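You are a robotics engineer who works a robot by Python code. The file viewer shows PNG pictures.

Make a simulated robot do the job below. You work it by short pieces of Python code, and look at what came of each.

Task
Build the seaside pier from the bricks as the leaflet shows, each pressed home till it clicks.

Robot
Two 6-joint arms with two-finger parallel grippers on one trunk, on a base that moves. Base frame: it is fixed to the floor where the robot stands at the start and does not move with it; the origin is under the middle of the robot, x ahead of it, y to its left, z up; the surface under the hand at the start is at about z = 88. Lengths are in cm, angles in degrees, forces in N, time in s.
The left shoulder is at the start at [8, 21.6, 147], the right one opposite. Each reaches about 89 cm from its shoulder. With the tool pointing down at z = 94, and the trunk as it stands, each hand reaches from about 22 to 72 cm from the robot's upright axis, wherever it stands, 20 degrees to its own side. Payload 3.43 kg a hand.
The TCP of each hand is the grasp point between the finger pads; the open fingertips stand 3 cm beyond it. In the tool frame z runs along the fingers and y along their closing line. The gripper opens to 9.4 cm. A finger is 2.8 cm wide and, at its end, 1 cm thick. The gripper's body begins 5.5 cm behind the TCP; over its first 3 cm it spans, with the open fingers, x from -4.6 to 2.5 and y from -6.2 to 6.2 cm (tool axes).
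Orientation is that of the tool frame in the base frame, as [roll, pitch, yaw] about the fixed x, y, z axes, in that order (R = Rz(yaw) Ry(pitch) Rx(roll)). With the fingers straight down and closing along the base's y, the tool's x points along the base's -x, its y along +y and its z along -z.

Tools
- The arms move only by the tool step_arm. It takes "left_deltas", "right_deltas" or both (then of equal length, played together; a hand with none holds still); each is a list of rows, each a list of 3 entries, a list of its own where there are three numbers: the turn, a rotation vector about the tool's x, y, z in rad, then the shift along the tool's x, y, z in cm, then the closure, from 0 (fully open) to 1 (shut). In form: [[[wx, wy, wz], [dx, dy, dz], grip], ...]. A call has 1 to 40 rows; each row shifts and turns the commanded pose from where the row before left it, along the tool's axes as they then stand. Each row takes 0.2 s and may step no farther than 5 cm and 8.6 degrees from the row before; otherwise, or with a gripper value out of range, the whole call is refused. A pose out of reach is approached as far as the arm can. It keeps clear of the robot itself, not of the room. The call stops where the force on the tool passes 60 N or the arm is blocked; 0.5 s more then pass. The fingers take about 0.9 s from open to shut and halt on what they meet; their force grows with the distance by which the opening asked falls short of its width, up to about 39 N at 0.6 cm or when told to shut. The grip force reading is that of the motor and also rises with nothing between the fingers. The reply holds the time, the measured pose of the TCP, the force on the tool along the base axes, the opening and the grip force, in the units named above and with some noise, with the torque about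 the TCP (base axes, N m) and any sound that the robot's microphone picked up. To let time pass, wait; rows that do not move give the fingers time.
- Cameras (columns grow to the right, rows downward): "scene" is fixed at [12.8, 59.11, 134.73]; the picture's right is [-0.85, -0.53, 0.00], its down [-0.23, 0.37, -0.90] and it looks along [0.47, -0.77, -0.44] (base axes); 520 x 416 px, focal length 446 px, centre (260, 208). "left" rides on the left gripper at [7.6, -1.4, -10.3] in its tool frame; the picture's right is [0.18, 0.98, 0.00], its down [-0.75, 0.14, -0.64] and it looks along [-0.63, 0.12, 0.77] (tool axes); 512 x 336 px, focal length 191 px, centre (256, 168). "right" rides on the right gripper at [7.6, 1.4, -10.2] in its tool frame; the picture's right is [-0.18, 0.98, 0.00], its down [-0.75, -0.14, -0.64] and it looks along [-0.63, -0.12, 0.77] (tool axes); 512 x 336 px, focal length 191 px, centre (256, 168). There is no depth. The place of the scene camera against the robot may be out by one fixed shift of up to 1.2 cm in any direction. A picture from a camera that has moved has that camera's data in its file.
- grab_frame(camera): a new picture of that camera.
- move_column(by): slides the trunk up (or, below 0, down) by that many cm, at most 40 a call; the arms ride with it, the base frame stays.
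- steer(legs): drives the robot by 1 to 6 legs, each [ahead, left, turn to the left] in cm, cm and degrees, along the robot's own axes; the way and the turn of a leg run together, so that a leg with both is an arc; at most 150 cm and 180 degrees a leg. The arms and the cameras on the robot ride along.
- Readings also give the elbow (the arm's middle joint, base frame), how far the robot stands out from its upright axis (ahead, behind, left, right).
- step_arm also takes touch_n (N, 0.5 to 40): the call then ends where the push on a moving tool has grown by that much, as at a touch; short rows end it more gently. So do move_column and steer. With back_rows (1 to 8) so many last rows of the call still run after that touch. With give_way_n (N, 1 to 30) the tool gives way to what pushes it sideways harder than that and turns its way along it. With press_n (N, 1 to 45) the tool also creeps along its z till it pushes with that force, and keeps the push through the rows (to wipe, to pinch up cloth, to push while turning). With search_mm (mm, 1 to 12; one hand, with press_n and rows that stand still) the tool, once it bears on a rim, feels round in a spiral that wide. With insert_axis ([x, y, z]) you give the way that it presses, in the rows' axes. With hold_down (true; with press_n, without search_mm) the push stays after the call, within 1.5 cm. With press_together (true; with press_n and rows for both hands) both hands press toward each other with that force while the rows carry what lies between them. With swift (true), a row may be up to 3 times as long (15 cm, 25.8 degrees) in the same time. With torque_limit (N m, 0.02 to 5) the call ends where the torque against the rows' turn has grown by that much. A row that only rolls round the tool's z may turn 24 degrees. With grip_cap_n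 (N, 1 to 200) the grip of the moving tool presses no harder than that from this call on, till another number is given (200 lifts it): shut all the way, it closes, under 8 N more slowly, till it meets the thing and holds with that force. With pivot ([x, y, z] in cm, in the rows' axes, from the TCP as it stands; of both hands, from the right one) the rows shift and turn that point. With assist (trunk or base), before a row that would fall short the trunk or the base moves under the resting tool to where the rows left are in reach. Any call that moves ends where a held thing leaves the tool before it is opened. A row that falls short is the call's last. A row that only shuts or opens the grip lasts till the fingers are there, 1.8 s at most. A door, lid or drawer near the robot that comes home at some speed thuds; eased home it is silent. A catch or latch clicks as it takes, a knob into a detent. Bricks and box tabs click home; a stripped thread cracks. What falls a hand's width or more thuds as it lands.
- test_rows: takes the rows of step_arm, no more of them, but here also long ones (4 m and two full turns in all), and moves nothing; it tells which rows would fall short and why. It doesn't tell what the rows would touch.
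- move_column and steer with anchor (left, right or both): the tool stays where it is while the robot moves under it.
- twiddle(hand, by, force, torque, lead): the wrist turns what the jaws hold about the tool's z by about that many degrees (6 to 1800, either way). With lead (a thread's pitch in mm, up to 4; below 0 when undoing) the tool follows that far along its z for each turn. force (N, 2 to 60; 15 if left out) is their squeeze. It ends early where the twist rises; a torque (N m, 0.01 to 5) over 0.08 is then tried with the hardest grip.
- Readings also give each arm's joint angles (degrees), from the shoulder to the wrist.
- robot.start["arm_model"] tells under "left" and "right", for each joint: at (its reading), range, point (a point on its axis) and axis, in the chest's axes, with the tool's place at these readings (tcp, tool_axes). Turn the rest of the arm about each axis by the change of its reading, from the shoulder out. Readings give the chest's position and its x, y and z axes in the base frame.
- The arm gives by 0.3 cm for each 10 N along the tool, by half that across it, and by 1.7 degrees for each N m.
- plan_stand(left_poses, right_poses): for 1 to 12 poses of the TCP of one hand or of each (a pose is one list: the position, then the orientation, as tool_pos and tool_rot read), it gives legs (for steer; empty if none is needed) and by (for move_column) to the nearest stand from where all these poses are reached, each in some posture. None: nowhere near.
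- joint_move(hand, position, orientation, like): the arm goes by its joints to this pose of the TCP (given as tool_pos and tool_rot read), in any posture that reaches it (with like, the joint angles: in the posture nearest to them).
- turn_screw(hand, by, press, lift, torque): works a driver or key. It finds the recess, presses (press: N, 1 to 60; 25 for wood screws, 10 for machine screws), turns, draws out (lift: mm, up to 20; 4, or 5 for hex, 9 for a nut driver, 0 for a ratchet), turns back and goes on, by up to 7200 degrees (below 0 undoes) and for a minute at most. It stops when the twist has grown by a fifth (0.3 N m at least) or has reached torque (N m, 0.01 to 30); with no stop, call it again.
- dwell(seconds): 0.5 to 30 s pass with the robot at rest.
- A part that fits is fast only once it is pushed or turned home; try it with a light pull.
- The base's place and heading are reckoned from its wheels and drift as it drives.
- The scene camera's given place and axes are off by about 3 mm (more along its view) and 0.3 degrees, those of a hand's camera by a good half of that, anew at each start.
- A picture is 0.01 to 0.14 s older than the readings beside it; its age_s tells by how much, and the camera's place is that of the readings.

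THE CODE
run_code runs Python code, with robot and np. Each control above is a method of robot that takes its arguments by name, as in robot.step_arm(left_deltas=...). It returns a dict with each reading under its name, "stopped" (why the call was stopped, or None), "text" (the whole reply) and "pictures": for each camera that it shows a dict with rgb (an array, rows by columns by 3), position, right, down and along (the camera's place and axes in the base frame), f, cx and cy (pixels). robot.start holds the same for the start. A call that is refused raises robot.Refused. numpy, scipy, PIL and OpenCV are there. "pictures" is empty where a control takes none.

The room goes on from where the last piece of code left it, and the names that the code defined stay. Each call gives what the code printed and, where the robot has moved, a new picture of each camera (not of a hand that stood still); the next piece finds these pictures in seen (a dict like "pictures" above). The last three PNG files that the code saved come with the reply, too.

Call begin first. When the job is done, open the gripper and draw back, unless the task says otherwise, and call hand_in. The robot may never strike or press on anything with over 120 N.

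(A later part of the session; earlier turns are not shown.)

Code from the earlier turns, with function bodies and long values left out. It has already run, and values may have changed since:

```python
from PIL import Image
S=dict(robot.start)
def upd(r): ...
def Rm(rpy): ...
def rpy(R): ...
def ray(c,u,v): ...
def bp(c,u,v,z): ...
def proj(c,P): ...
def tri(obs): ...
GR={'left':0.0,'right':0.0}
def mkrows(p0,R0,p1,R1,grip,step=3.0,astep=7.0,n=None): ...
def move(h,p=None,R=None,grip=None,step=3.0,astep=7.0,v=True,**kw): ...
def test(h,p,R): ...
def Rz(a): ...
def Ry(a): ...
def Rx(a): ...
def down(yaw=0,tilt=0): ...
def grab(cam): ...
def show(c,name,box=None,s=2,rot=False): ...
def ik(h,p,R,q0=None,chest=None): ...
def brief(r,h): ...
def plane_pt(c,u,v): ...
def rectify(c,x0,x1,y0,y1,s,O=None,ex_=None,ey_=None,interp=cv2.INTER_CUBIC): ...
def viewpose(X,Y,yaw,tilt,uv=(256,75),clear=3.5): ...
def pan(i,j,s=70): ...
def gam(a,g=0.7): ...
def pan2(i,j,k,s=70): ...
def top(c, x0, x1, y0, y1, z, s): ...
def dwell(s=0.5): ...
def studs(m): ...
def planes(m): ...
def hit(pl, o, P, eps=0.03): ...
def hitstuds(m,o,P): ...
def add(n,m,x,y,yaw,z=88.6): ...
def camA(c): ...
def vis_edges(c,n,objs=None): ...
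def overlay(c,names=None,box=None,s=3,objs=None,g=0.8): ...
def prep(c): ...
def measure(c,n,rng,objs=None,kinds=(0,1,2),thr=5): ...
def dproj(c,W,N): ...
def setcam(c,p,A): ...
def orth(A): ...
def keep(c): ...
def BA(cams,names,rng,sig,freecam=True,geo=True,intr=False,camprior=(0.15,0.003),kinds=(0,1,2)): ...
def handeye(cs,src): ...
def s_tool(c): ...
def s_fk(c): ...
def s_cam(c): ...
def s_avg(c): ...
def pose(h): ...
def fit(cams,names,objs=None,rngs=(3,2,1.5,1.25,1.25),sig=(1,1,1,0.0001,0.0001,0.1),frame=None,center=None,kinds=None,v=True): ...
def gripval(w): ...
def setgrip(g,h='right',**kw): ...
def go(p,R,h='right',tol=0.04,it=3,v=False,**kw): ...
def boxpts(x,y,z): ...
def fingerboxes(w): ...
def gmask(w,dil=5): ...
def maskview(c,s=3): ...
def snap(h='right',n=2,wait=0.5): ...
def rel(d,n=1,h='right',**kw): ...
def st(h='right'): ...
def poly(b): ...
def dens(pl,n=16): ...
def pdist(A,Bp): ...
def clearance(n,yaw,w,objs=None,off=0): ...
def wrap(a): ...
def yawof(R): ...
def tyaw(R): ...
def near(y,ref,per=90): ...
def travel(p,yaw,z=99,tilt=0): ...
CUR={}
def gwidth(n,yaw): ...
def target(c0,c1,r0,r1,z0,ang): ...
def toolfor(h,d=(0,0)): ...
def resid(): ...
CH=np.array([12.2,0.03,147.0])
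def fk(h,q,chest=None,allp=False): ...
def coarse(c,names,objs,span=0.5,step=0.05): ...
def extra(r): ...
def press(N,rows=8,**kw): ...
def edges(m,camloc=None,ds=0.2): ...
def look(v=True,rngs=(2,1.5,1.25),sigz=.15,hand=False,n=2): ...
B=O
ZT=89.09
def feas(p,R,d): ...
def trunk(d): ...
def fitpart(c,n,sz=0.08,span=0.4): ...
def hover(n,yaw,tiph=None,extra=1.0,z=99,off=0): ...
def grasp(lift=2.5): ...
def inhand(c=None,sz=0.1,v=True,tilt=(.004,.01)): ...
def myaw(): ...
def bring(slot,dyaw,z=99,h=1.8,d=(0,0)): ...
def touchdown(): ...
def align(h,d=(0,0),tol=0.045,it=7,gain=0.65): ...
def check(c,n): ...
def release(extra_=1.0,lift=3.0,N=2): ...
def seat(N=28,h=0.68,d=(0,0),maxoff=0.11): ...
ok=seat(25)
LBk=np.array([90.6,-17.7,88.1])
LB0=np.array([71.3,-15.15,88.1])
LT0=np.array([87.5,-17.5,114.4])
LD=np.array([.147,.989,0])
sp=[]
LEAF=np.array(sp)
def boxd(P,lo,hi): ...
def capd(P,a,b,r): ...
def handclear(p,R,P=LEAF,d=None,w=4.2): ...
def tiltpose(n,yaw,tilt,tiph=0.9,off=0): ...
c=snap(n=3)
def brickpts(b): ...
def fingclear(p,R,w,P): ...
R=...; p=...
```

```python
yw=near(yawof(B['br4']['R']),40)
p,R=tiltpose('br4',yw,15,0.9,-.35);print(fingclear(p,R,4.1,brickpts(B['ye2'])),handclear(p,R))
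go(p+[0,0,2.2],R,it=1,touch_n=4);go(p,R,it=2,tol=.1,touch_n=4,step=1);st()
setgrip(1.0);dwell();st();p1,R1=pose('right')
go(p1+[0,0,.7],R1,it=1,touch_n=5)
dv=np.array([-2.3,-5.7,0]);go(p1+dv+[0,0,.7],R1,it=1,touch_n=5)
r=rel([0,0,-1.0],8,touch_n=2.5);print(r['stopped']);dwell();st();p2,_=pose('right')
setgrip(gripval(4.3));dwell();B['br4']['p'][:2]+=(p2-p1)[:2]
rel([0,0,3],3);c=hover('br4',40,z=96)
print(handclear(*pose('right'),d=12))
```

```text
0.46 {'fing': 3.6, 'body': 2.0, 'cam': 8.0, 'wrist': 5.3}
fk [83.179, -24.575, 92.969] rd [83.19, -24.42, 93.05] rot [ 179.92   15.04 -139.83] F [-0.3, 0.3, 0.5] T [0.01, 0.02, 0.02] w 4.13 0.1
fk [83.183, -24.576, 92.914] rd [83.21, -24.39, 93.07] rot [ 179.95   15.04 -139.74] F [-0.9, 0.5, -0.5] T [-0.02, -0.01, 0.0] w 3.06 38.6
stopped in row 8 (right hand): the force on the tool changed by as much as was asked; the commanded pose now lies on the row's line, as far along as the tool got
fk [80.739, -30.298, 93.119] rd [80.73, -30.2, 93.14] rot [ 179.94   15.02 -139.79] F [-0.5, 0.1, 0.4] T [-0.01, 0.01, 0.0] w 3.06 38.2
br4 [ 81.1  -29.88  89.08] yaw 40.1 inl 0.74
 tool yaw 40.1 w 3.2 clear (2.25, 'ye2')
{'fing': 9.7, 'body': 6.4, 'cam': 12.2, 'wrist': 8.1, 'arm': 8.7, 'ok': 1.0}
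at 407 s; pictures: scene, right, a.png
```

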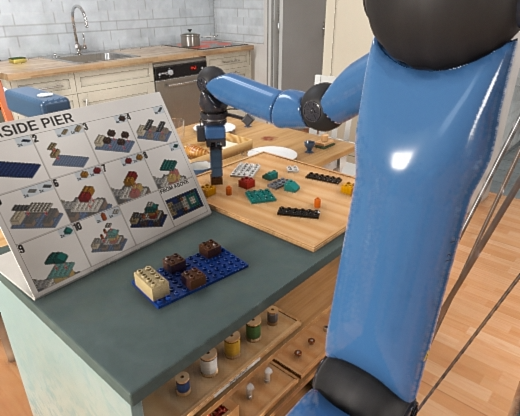

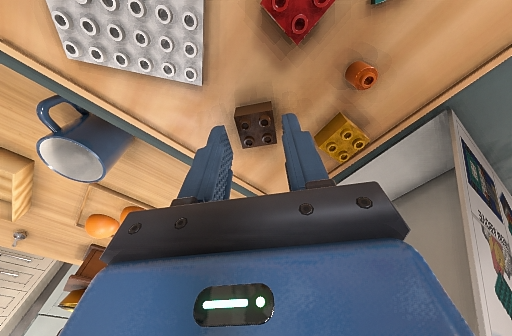

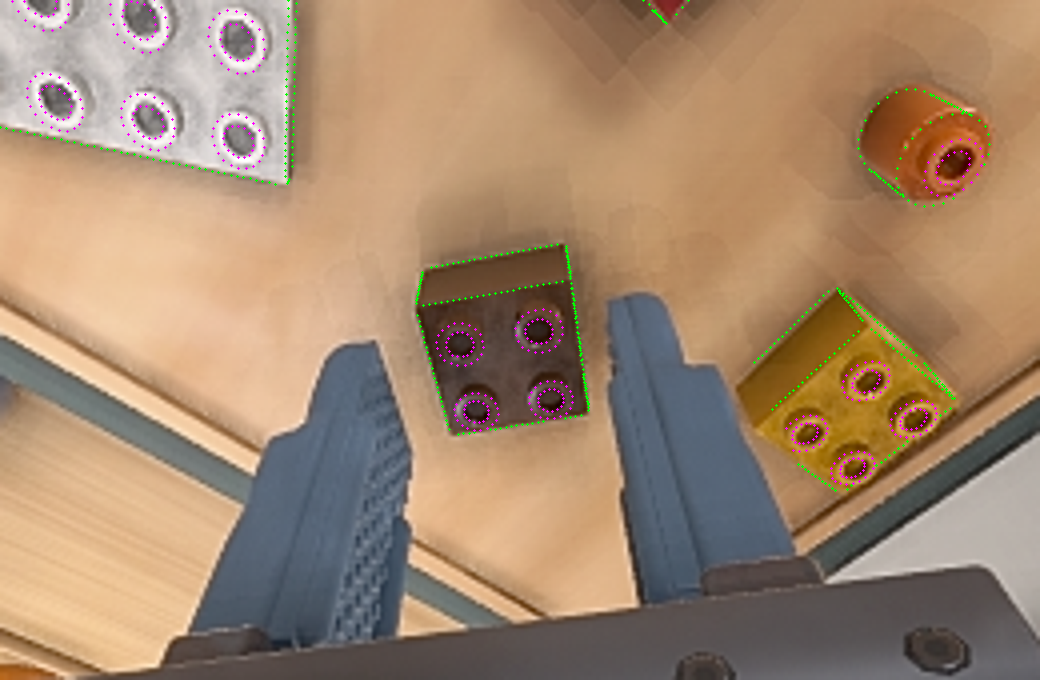

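```python
grasp()
assert CUR['q']>.55 and 2.9<S['right_width']<3.2
travel([78.5,-33,98],20,z=97.5);trunk(0)
bring((9,10,0,1,0.64,0),0);align(1.1,it=1)
ok=seat(25)
if ok: release()
```

```text
br4 [ 81.1  -29.88  89.09] yaw 40.3 inl 0.80
grasp err [ 0.03 -0.03  0.01] [-0.09  0.09 -0.02] [1.6, -0.8, -0.7]
t0 [-0.    0.    3.71] w 3.04 38.9 F [0.0, -0.1, 0.4] 
in hand t [-0.031, 0.029, 3.696] rot [ 0.01 -0.25 -0.45] inl 0.64
trunk [-80.1, 3.9]  [ 78.55 -33.01  98.01]
in hand t [-0.06, 0.014, 3.708] rot [ 0.02 -0.22 -0.15] inl 0.74
inl 0.84 base [59.77  6.55 88.13] -107.65  off seat (u,v,h) [-0.078, -0.194, 1.712] yaw 0.64 lean [ 0.23 -0.29]
inl 0.82 base [59.79  6.59 88.15] -107.53  off seat (u,v,h) [0.016, -0.069, 1.131] yaw 0.12 lean [ 0.23 -0.29]
inl 0.85 base [59.74  6.59 88.15] -107.55  off seat (u,v,h) [0.071, 0.015, 0.673] yaw 0.14 lean [ 0.23 -0.29]
inl 0.85 base [59.73  6.59 88.15] -107.56  off seat (u,v,h) [0.07, 0.02, 0.672] yaw 0.15 lean [ 0.23 -0.29]
inl 0.86 base [59.78  6.59 88.19] -107.55  off seat (u,v,h) [-0.007, -0.047, 0.651] yaw 0.14 lean [ 0.23 -0.29]
inl 0.82 base [59.7   6.57 88.1 ] -107.54  off seat (u,v,h) [-0.029, 0.096, 0.645] yaw 0.13 lean [ 0.15 -0.23]
inl 0.82 base [59.76  6.61 88.18] -107.55  off seat (u,v,h) [-0.045, 0.114, 0.695] yaw 0.14 lean [ 0.23 -0.29]
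inl 0.83 base [59.76  6.53 88.14] -107.65  off seat (u,v,h) [-0.066, 0.063, 0.714] yaw 0.14 lean [ 0.23 -0.29]
inl 0.84 base [59.72  6.59 88.14] -107.54  off seat (u,v,h) [0.028, -0.028, 0.682] yaw 0.13 lean [ 0.23 -0.29]
touch [0.8, -0.4, 0.3] False
inl 0.82 base [59.7   6.67 88.16] -107.74  off seat (u,v,h) [-0.005, 0.031, 0.342] yaw 0.33 lean [ 0.23 -0.29]
  rd [54.65, 1.51, 92.69]
press: heard: click F [-2.9, -5.2, 26.2] T [-0.18, 0.28, -0.02]
inl 0.86 base [59.96  6.71 88.04] -107.63  off seat (u,v,h) [-0.005, 0.027, -0.01] yaw 0.10 lean [ 0.01 -0.24]
  sank 0.36
press:  F [0.0, -0.3, 3.2] T [-0.05, 0.04, 0.04]
inl 0.82 base [59.74  6.61 88.12] -107.51
fit ['br4'] d [-0.02 -0.07  0.15] [ 0.03 -0.01  0.11] n 132 med 0.2 inl 0.78
at 447 s; pictures: scene, right, left, b.png, a.png, c.png
```

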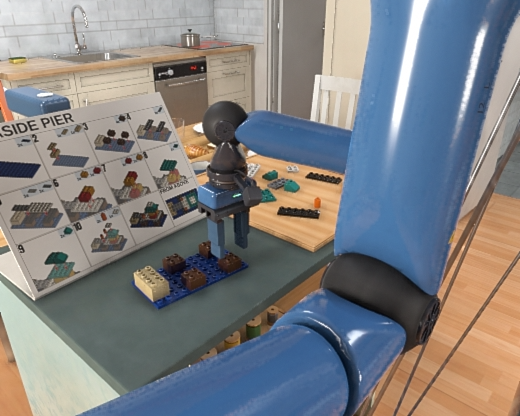

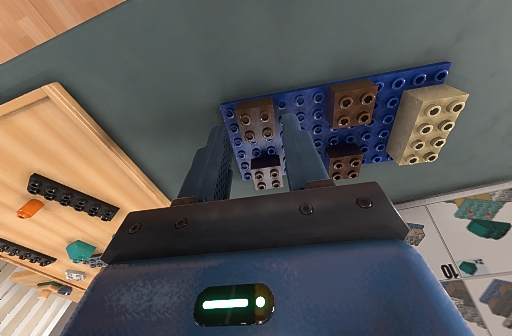

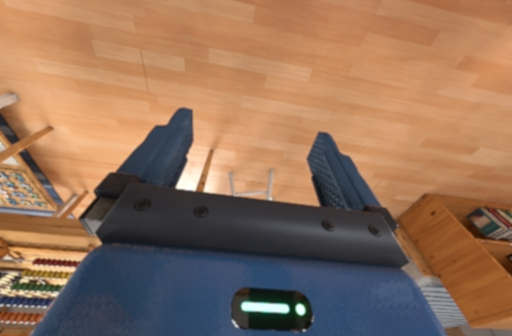

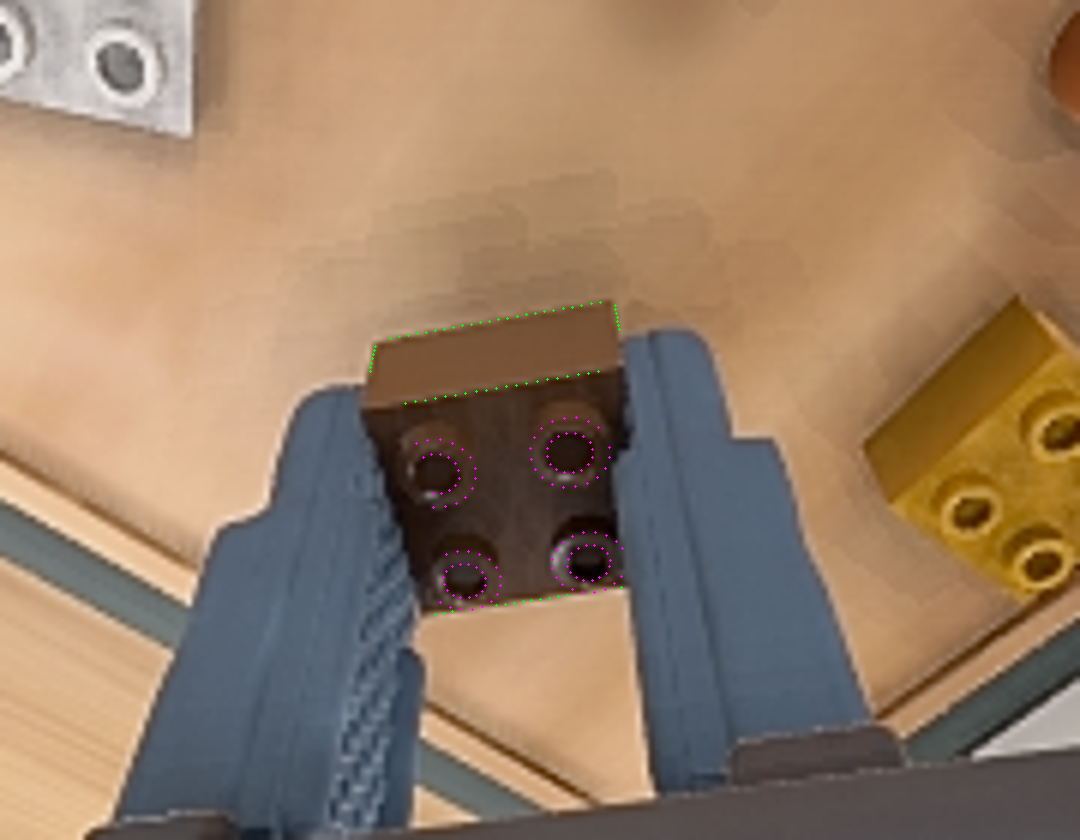

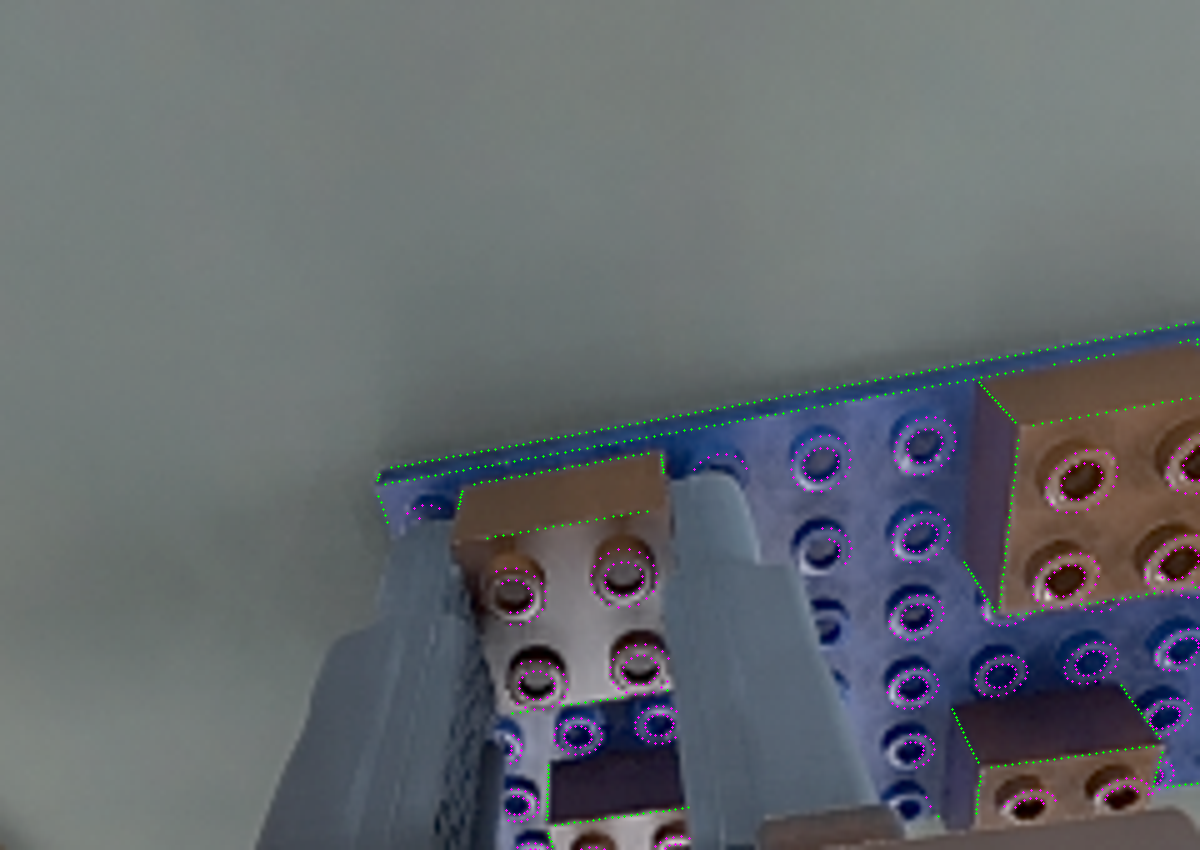

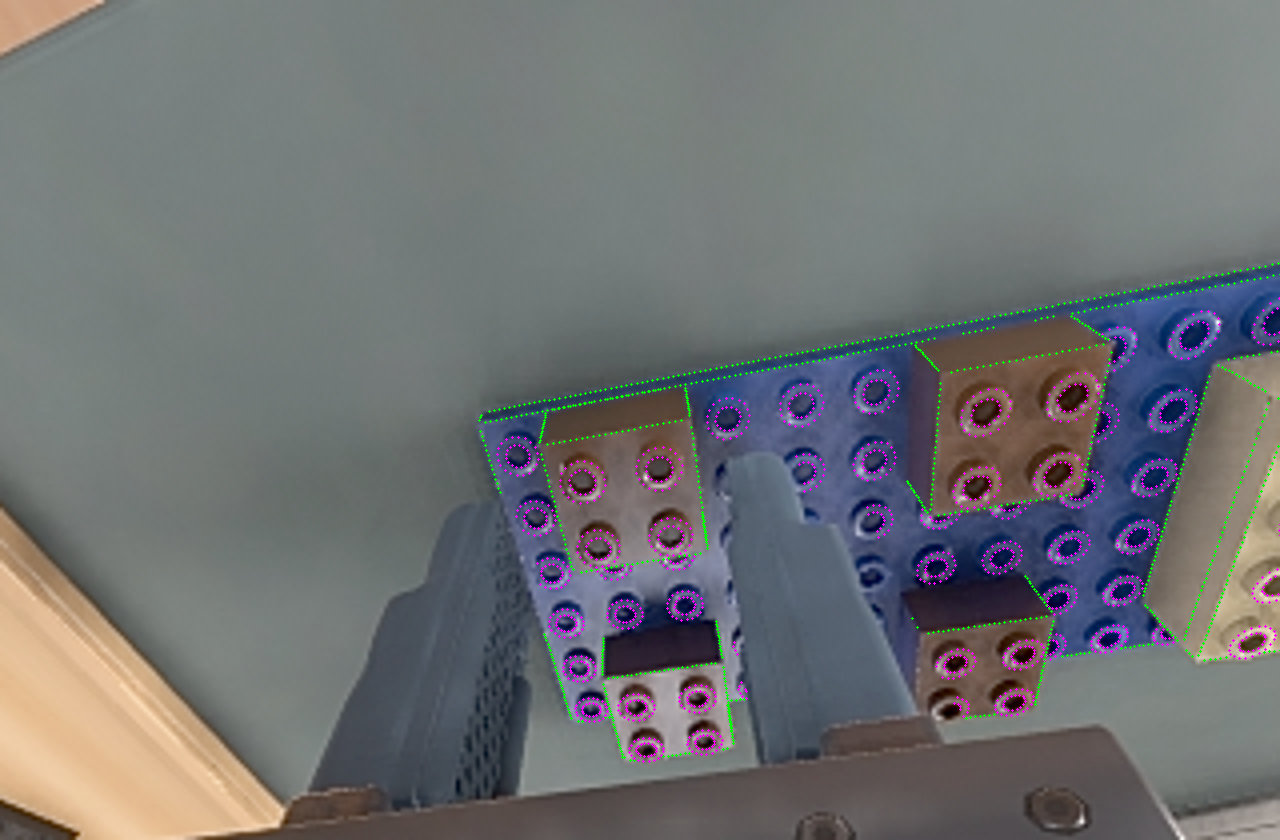

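```python
c=hover('blackA',19);grasp()
c,O=inhand();Image.fromarray(overlay(c,objs=O,box=(170,50,350,210),s=6,g=.5)).save('b.png')
```

```text
blackA [ 53.74 -24.46  89.09] yaw 18.8 inl 0.81
 tool yaw 18.8 w 3.2 clear (2.15, 'or1')
blackA [ 53.68 -24.43  89.01] yaw 18.9 inl 0.75
grasp err [-0.15 -0.03 -0.11] [-0.23 -0.3  -0.09] [-0.1, -0.3, -0.9]
t0 [-0.14  0.    2.99] w 3.05 38.7 F [0.1, -0.1, 1.6] 
in hand t [-0.124, 0.03, 2.974] rot [0.31 0.21 0.06] inl 0.79
in hand t [-0.12, 0.031, 2.967] rot [0.32 0.24 0.06] inl 0.78
at 460 s; pictures: scene, right, a.png, b.png
```

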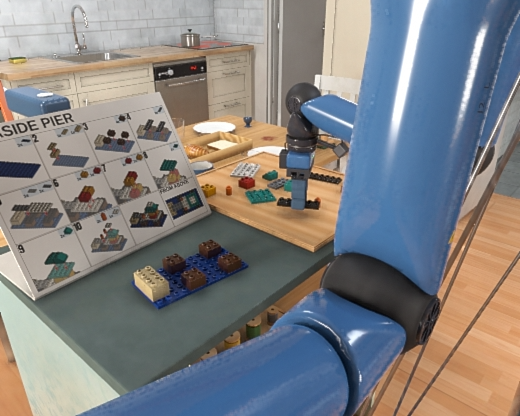

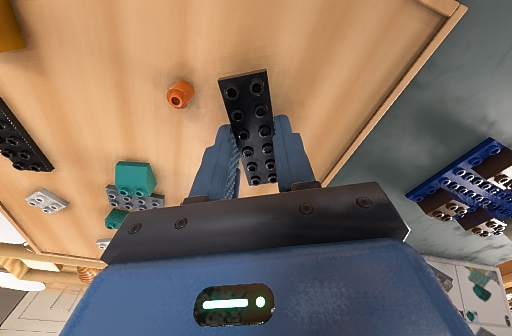

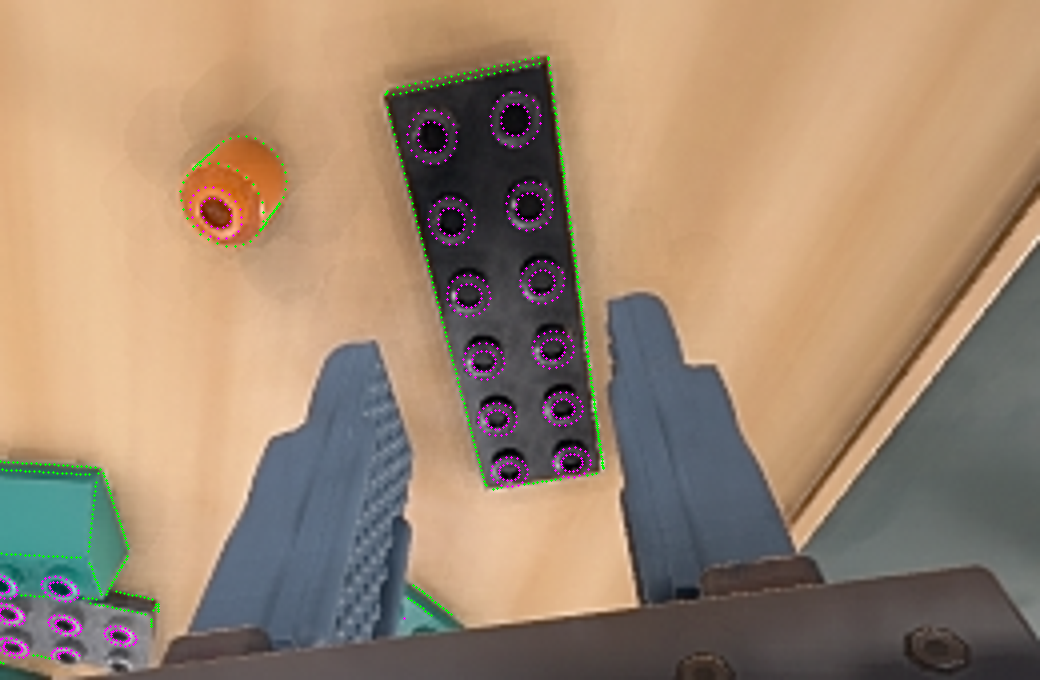

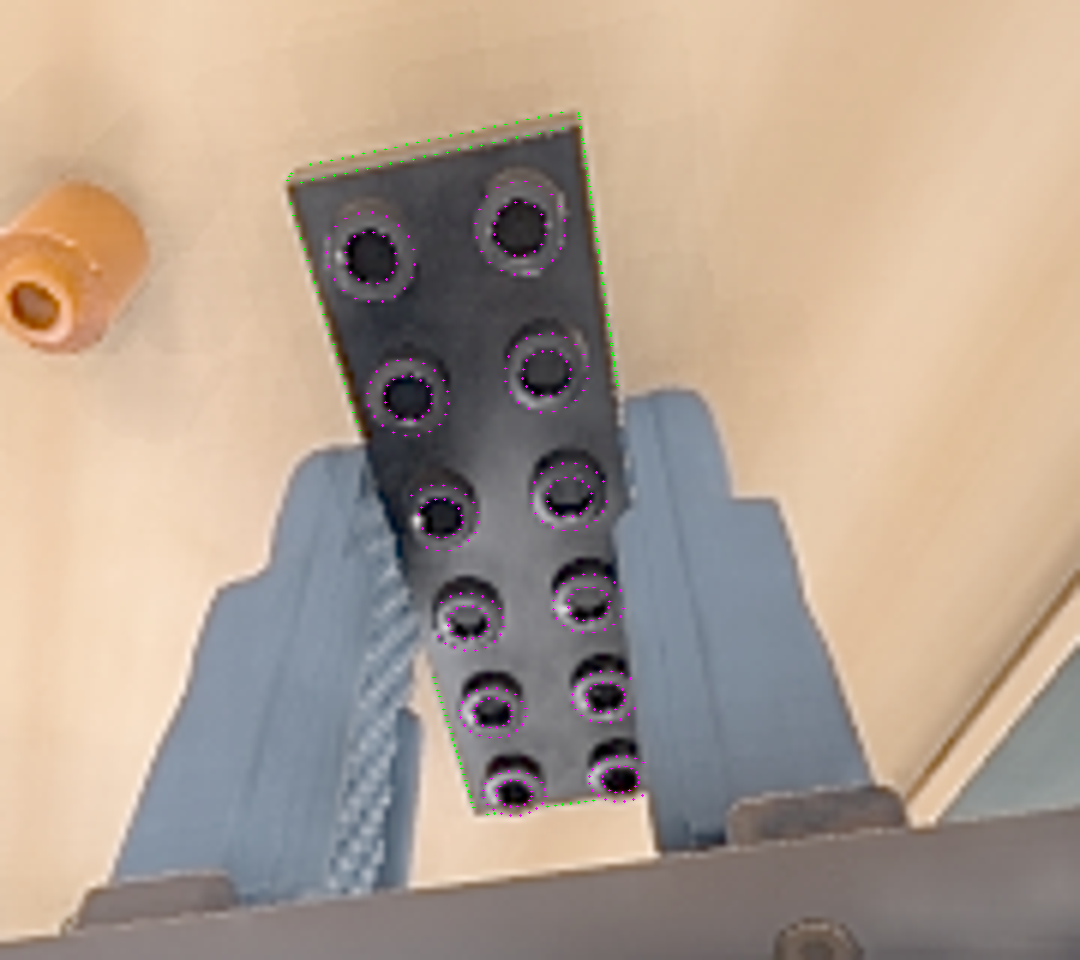

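```python
bring((4,5,0,5,2.56,90),0);align(1.1,it=1)
ok=seat(30)
if ok: release()
```

```text
in hand t [-0.122, 0.022, 2.949] rot [ 0.35  0.15 -0.14] inl 0.74
inl 0.78 base [59.76  6.62 88.1 ] -107.60  off seat (u,v,h) [-0.003, 0.117, 1.618] yaw 0.11 lean [0.46 0.29]
inl 0.79 base [59.75  6.65 88.11] -107.51  off seat (u,v,h) [-0.021, -0.005, 1.061] yaw 0.07 lean [-0.04  0.28]
inl 0.80 base [59.72  6.61 88.09] -107.53  off seat (u,v,h) [0.03, -0.056, 0.629] yaw 0.10 lean [-0.04  0.28]
inl 0.81 base [59.76  6.63 88.13] -107.52  off seat (u,v,h) [-0.122, -0.062, 0.574] yaw 0.09 lean [-0.04  0.28]
inl 0.78 base [59.74  6.63 88.11] -107.52  off seat (u,v,h) [-0.083, 0.026, 0.703] yaw 0.09 lean [-0.04  0.28]
inl 0.79 base [59.74  6.63 88.11] -107.52  off seat (u,v,h) [-0.082, 0.024, 0.7] yaw 0.09 lean [-0.04  0.28]
inl 0.77 base [59.7   6.68 88.09] -107.53  off seat (u,v,h) [0.08, -0.121, 0.648] yaw 0.10 lean [-0.04  0.28]
inl 0.78 base [59.75  6.63 88.13] -107.52  off seat (u,v,h) [0.057, 0.025, 0.729] yaw 0.09 lean [-0.04  0.29]
inl 0.79 base [59.74  6.63 88.14] -107.52  off seat (u,v,h) [0.056, 0.027, 0.723] yaw 0.09 lean [-0.04  0.29]
touch [-0.8, -0.4, 0.2] False
inl 0.80 base [59.92  6.62 88.14] -107.36  off seat (u,v,h) [0.011, -0.019, 0.389] yaw -0.17 lean [-0.02  0.15]
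  rd [60.21, 8.19, 94.03]
press: heard: click F [-2.9, -4.8, 31.0] T [-0.15, 0.17, 0.0]
inl 0.79 base [60.09  6.69 87.97] -107.23  off seat (u,v,h) [-0.003, -0.01, 0.023] yaw -0.21 lean [-0.08  0.07]
  sank 0.44
press:  F [0.5, 0.9, 2.6] T [0.03, -0.21, -0.01]
inl 0.76 base [59.78  6.63 88.12] -107.19
fit ['blackA'] d [ 0.   -0.02  0.04] [-0.04 -0.02 -0.36] n 380 med 0.24 inl 0.71
at 484 s; pictures: scene, right, a.png, c.png
```

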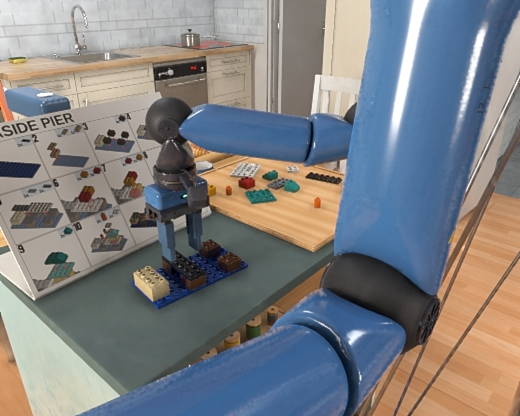

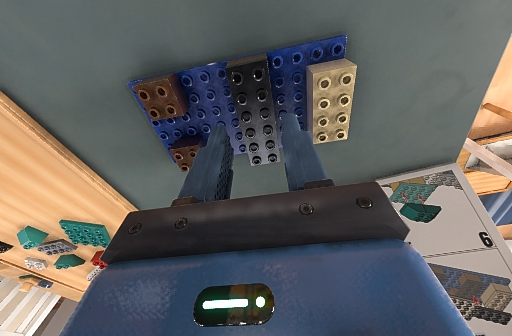

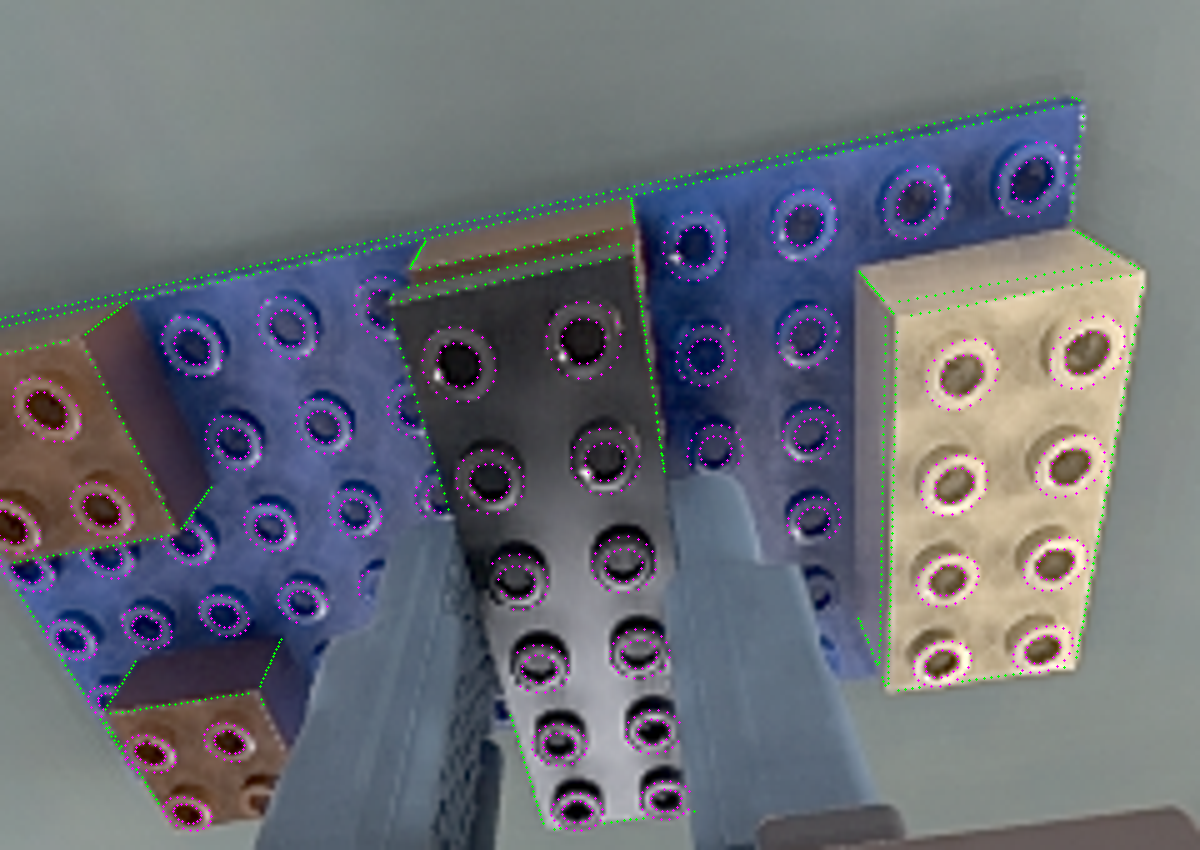

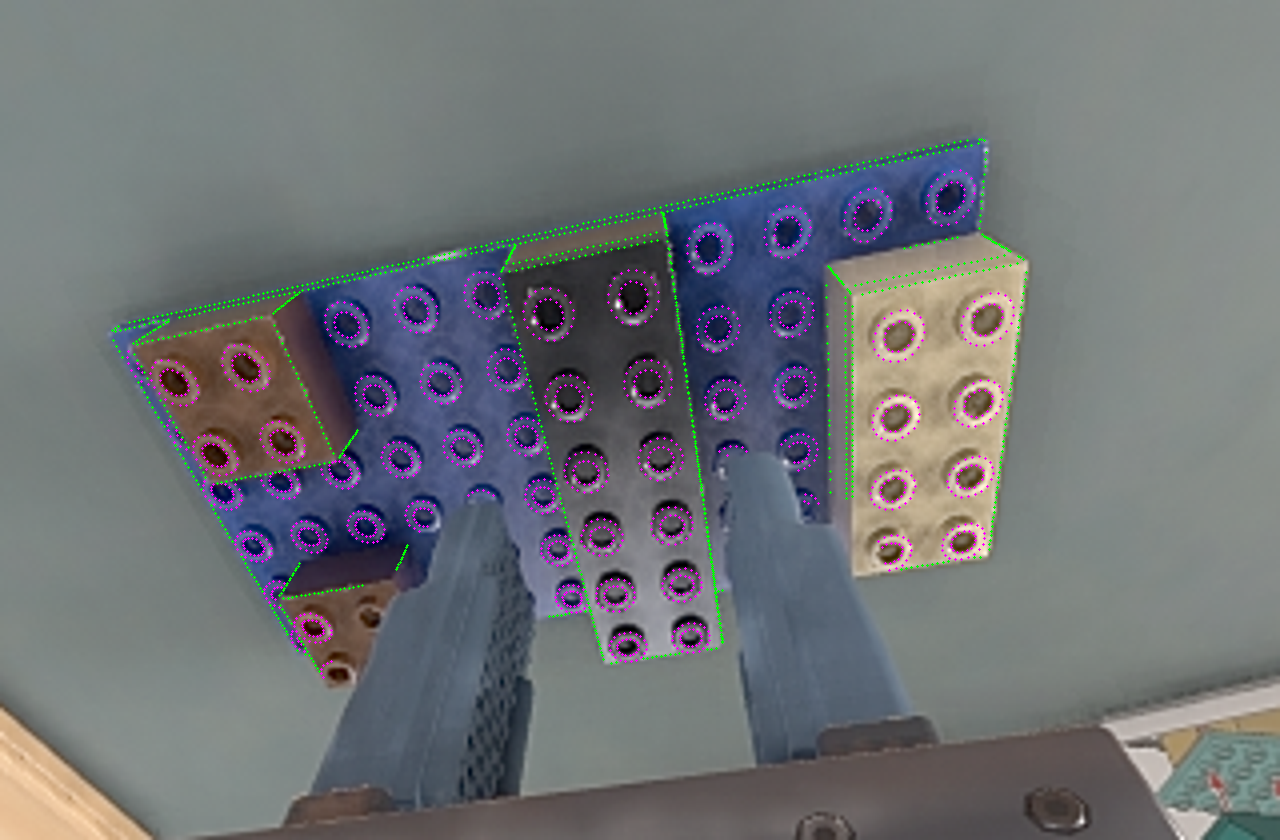

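```python
align.__defaults__=((0,0),0.065,7,0.65)
c=hover('blackB',2,tiph=0.16);grasp()
assert CUR['q']>.55 and 2.9<S['right_width']<3.2
bring((9,10,0,5,2.56,90),0);align(1.1,it=1)
ok=seat(30)
if ok: release()
```

```text
blackB [ 57.62 -46.99  89.09] yaw 2.2 inl 0.75
 tool yaw 2.2 w 3.2 clear (2.63, 'rim')
blackB [ 57.58 -46.95  89.05] yaw 2.1 inl 0.73
grasp err [-0.07  0.05 -0.04] [-0.34 -0.16 -0.38] [-0.1, 0.5, -1.2]
t0 [-0.06  0.    3.12] w 3.07 39.3 F [0.2, -0.6, -0.4] 
in hand t [-0.021, 0.031, 3.182] rot [ 0.35  0.35 -0.08] inl 0.72
in hand t [-0.025, 0.028, 3.188] rot [ 0.34  0.42 -0.15] inl 0.71
inl 0.79 base [59.85  6.63 88.15] -107.26  off seat (u,v,h) [-0.075, -0.031, 1.849] yaw -0.03 lean [ 0.35 -0.01]
inl 0.78 base [59.83  6.64 88.18] -107.27  off seat (u,v,h) [0.163, -0.016, 1.132] yaw -0.02 lean [ 0.35 -0.01]
inl 0.79 base [59.84  6.61 88.14] -107.26  off seat (u,v,h) [0.007, -0.017, 0.632] yaw -0.03 lean [ 0.35 -0.01]
touch [0.5, -0.4, 0.2] False
inl 0.78 base [59.77  6.54 88.11] -107.19  off seat (u,v,h) [-0.018, -0.03, 0.419] yaw -0.09 lean [0.28 0.06]
  rd [57.61, 0.56, 94.21]
press: heard: click F [-3.4, -2.8, 29.6] T [-0.15, 0.21, -0.02]
inl 0.79 base [59.99  6.58 87.93] -107.21  off seat (u,v,h) [-0.024, -0.021, 0.053] yaw -0.07 lean [0.28 0.06]
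  sank 0.55
press:  F [-0.1, 0.1, 1.8] T [0.0, -0.08, 0.02]
inl 0.74 base [59.73  6.54 88.1 ] -107.28
fit ['blackB'] d [-0.01 -0.01  0.03] [ 0.07 -0.04 -0.16] n 391 med 0.23 inl 0.73
at 519 s; pictures: scene, right, b.png, a.png, c.png
```

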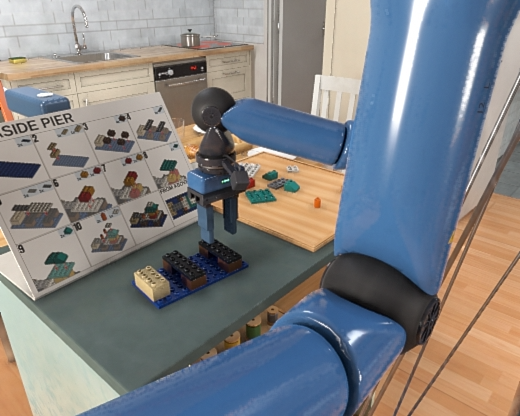

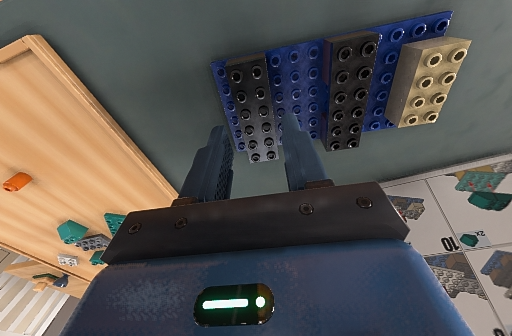

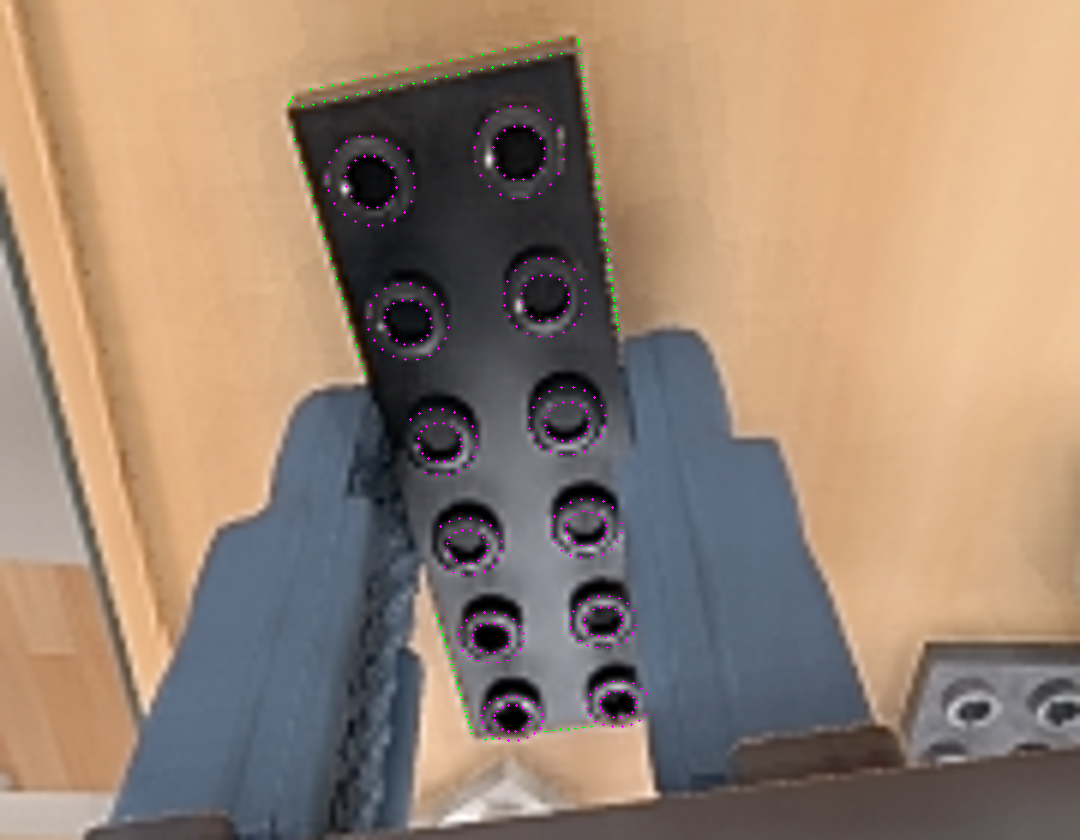

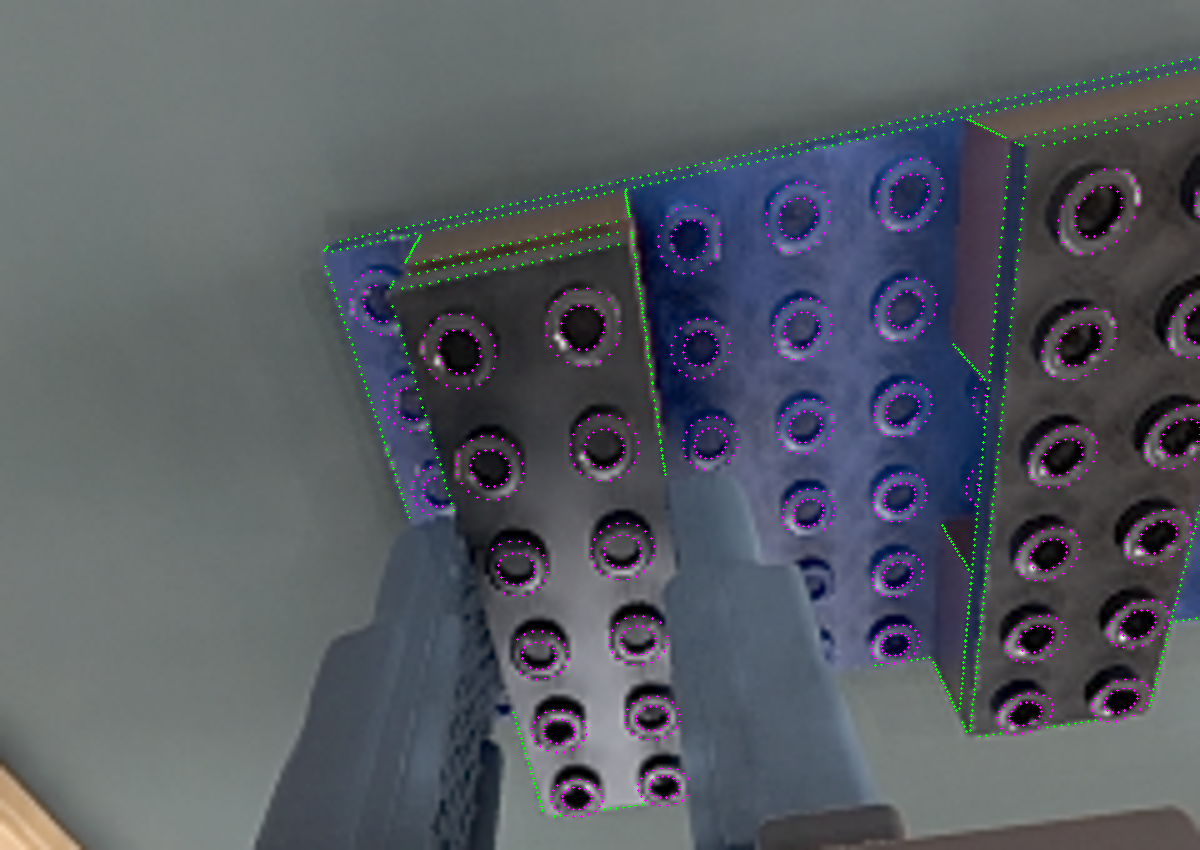

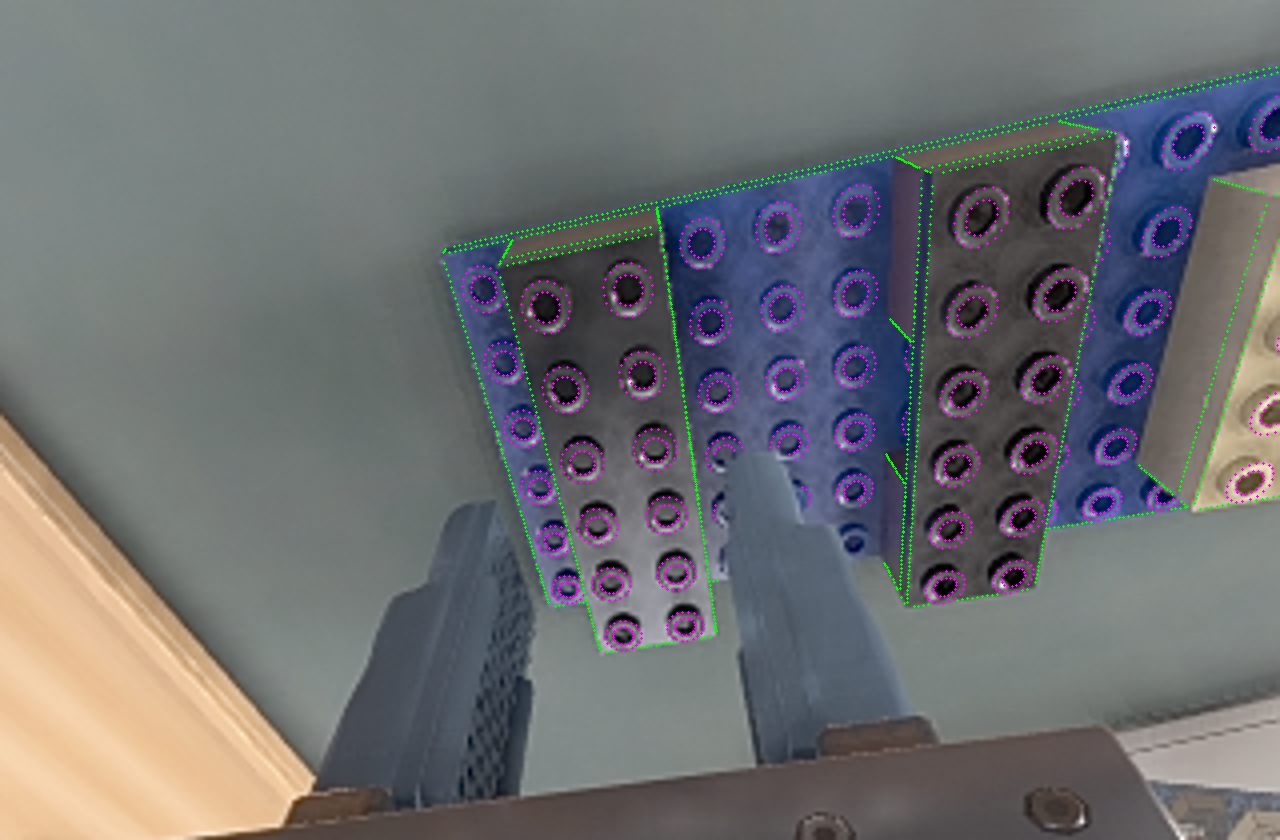

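```python
travel([60,-24,99],-40)
GR['right']=gripval(7.4)
travel([77.5,-39,98],-72,z=98);trunk(12)
c=hover('white46',-72,tiph=0.14,z=97.5);grasp()
c,O=inhand();Image.fromarray(overlay(c,objs=O,box=(150,50,370,210),s=5,g=.9)).save('b.png')
```

```text
trunk [-68.1, 15.9]  [ 77.52 -39.02  98.01]
white46 [ 78.94 -40.81  89.09] yaw 108.0 inl 0.90
 tool yaw -72.0 w 6.4 clear (1.99, 'sl2')
white46 [ 78.92 -40.78  89.05] yaw 108.0 inl 0.89
grasp err [ 0.03 -0.03  0.  ] [ 0.31 -0.33 -0.13] [-0.2, -0.1, 0.4]
t0 [0.03 0.   3.14] w 6.28 38.5 F [-0.2, -0.2, 0.8] 
in hand t [0.059, 0.009, 3.156] rot [   0.39    0.27 -179.87] inl 0.89
in hand t [0.058, 0.01, 3.157] rot [   0.36    0.29 -179.87] inl 0.89
at 540 s; pictures: scene, right, left, a.png, b.png
```

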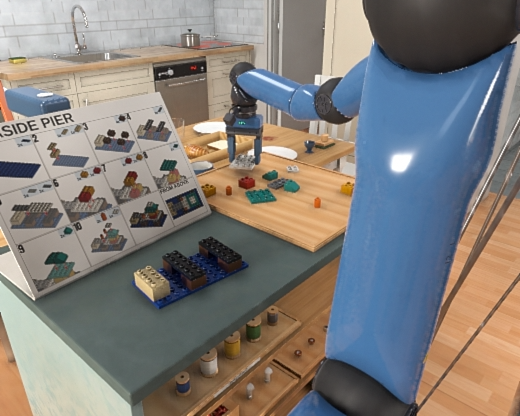

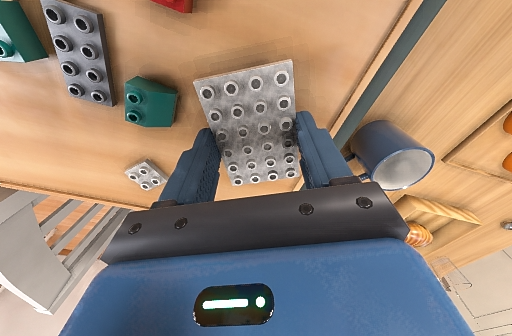

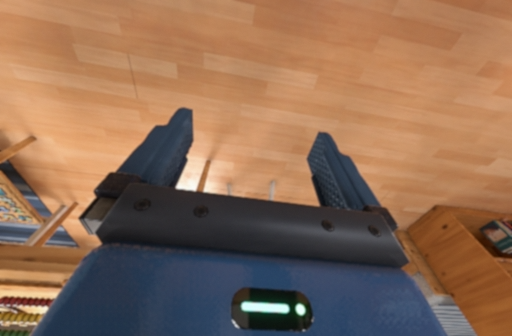

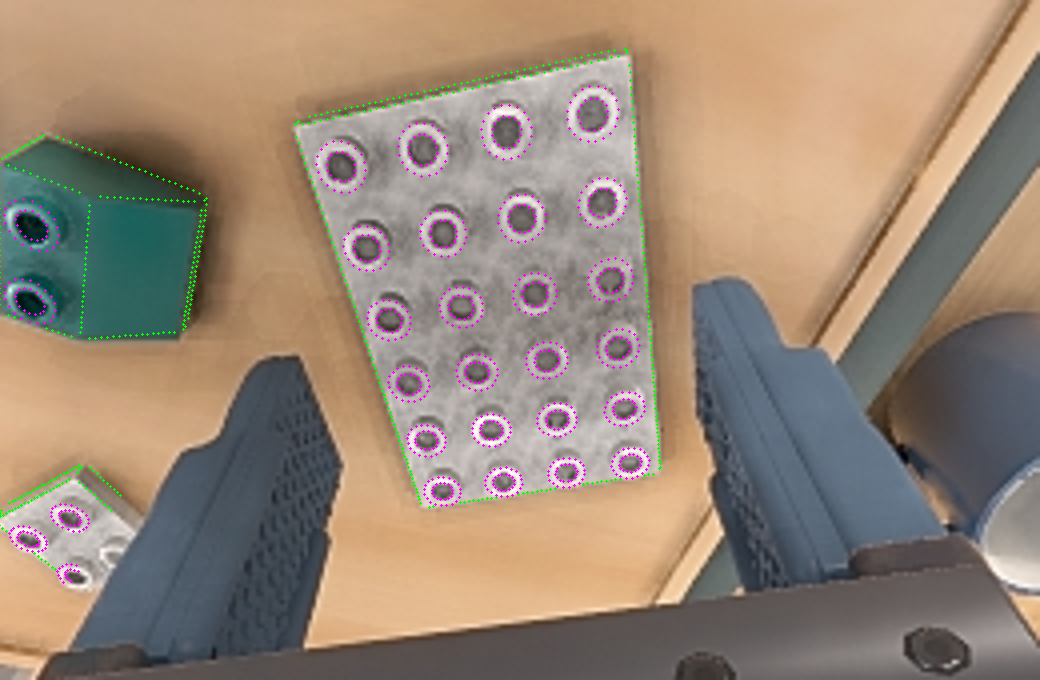

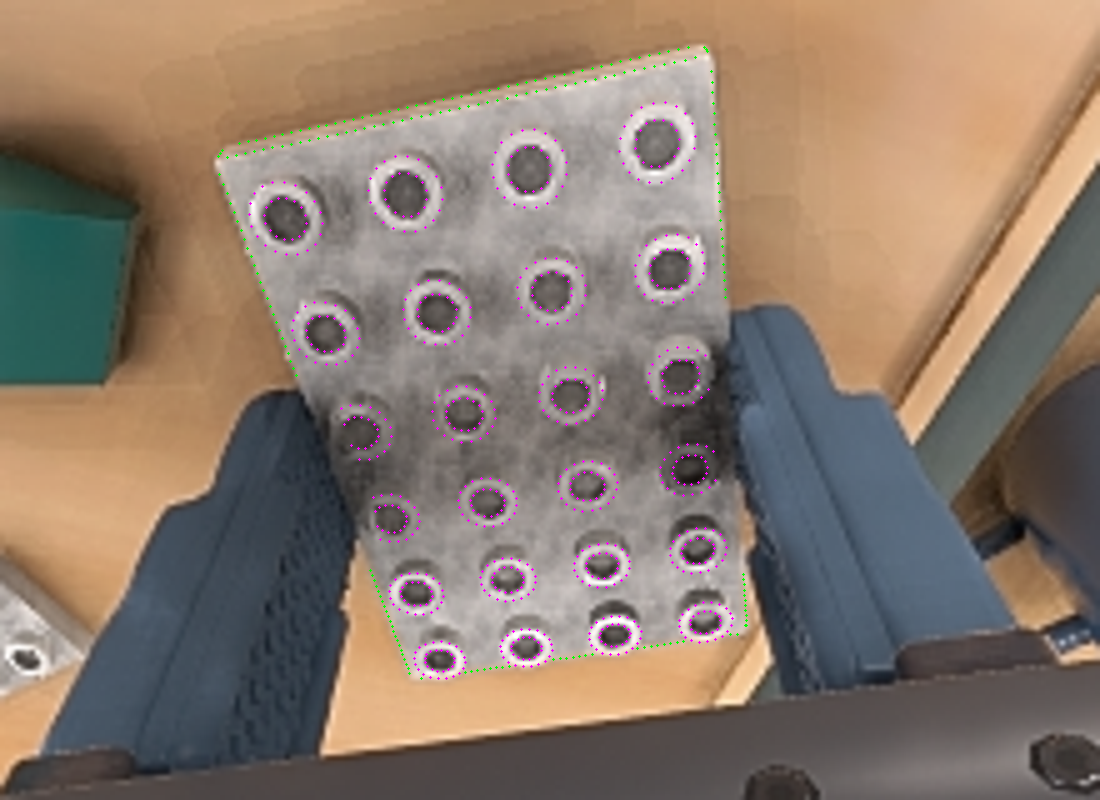

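```python
travel([77.5,-39,98],-72,z=97.5);trunk(0)
bring((5,10,1,4,3.2,0),-90);align(1.1,it=1)
ok=seat(36)
if ok: release()
```

```text
trunk [-80.1, 3.9]  [ 77.45 -39.04  98.25]
in hand t [0.064, 0.01, 3.16] rot [   0.37    0.24 -179.92] inl 0.85
inl 0.68 base [59.68  6.5  88.26] -107.35  off seat (u,v,h) [-0.071, 0.073, 1.529] yaw -0.12 lean [0.05 0.24]
inl 0.66 base [59.69  6.49 88.29] -107.32  off seat (u,v,h) [-0.013, 0.011, 1.06] yaw -0.15 lean [0.05 0.24]
inl 0.65 base [59.69  6.49 88.27] -107.33  off seat (u,v,h) [0.002, -0.003, 0.667] yaw -0.15 lean [0.05 0.24]
touch [-0.1, -0.6, 0.4] False
inl 0.64 base [59.74  6.49 88.15] -107.52  off seat (u,v,h) [-0.028, -0.007, 0.358] yaw 0.04 lean [0.12 0.17]
  rd [58.76, 3.33, 94.83]
press:  F [-2.2, -4.1, 36.7] T [-0.2, 0.18, 0.02]
inl 0.68 base [59.95  6.58 87.94] -107.51  off seat (u,v,h) [-0.043, 0.009, 0.085] yaw 0.12 lean [0.14 0.03]
  sank 0.36
at 561 s; pictures: scene, right, left, a.png
```

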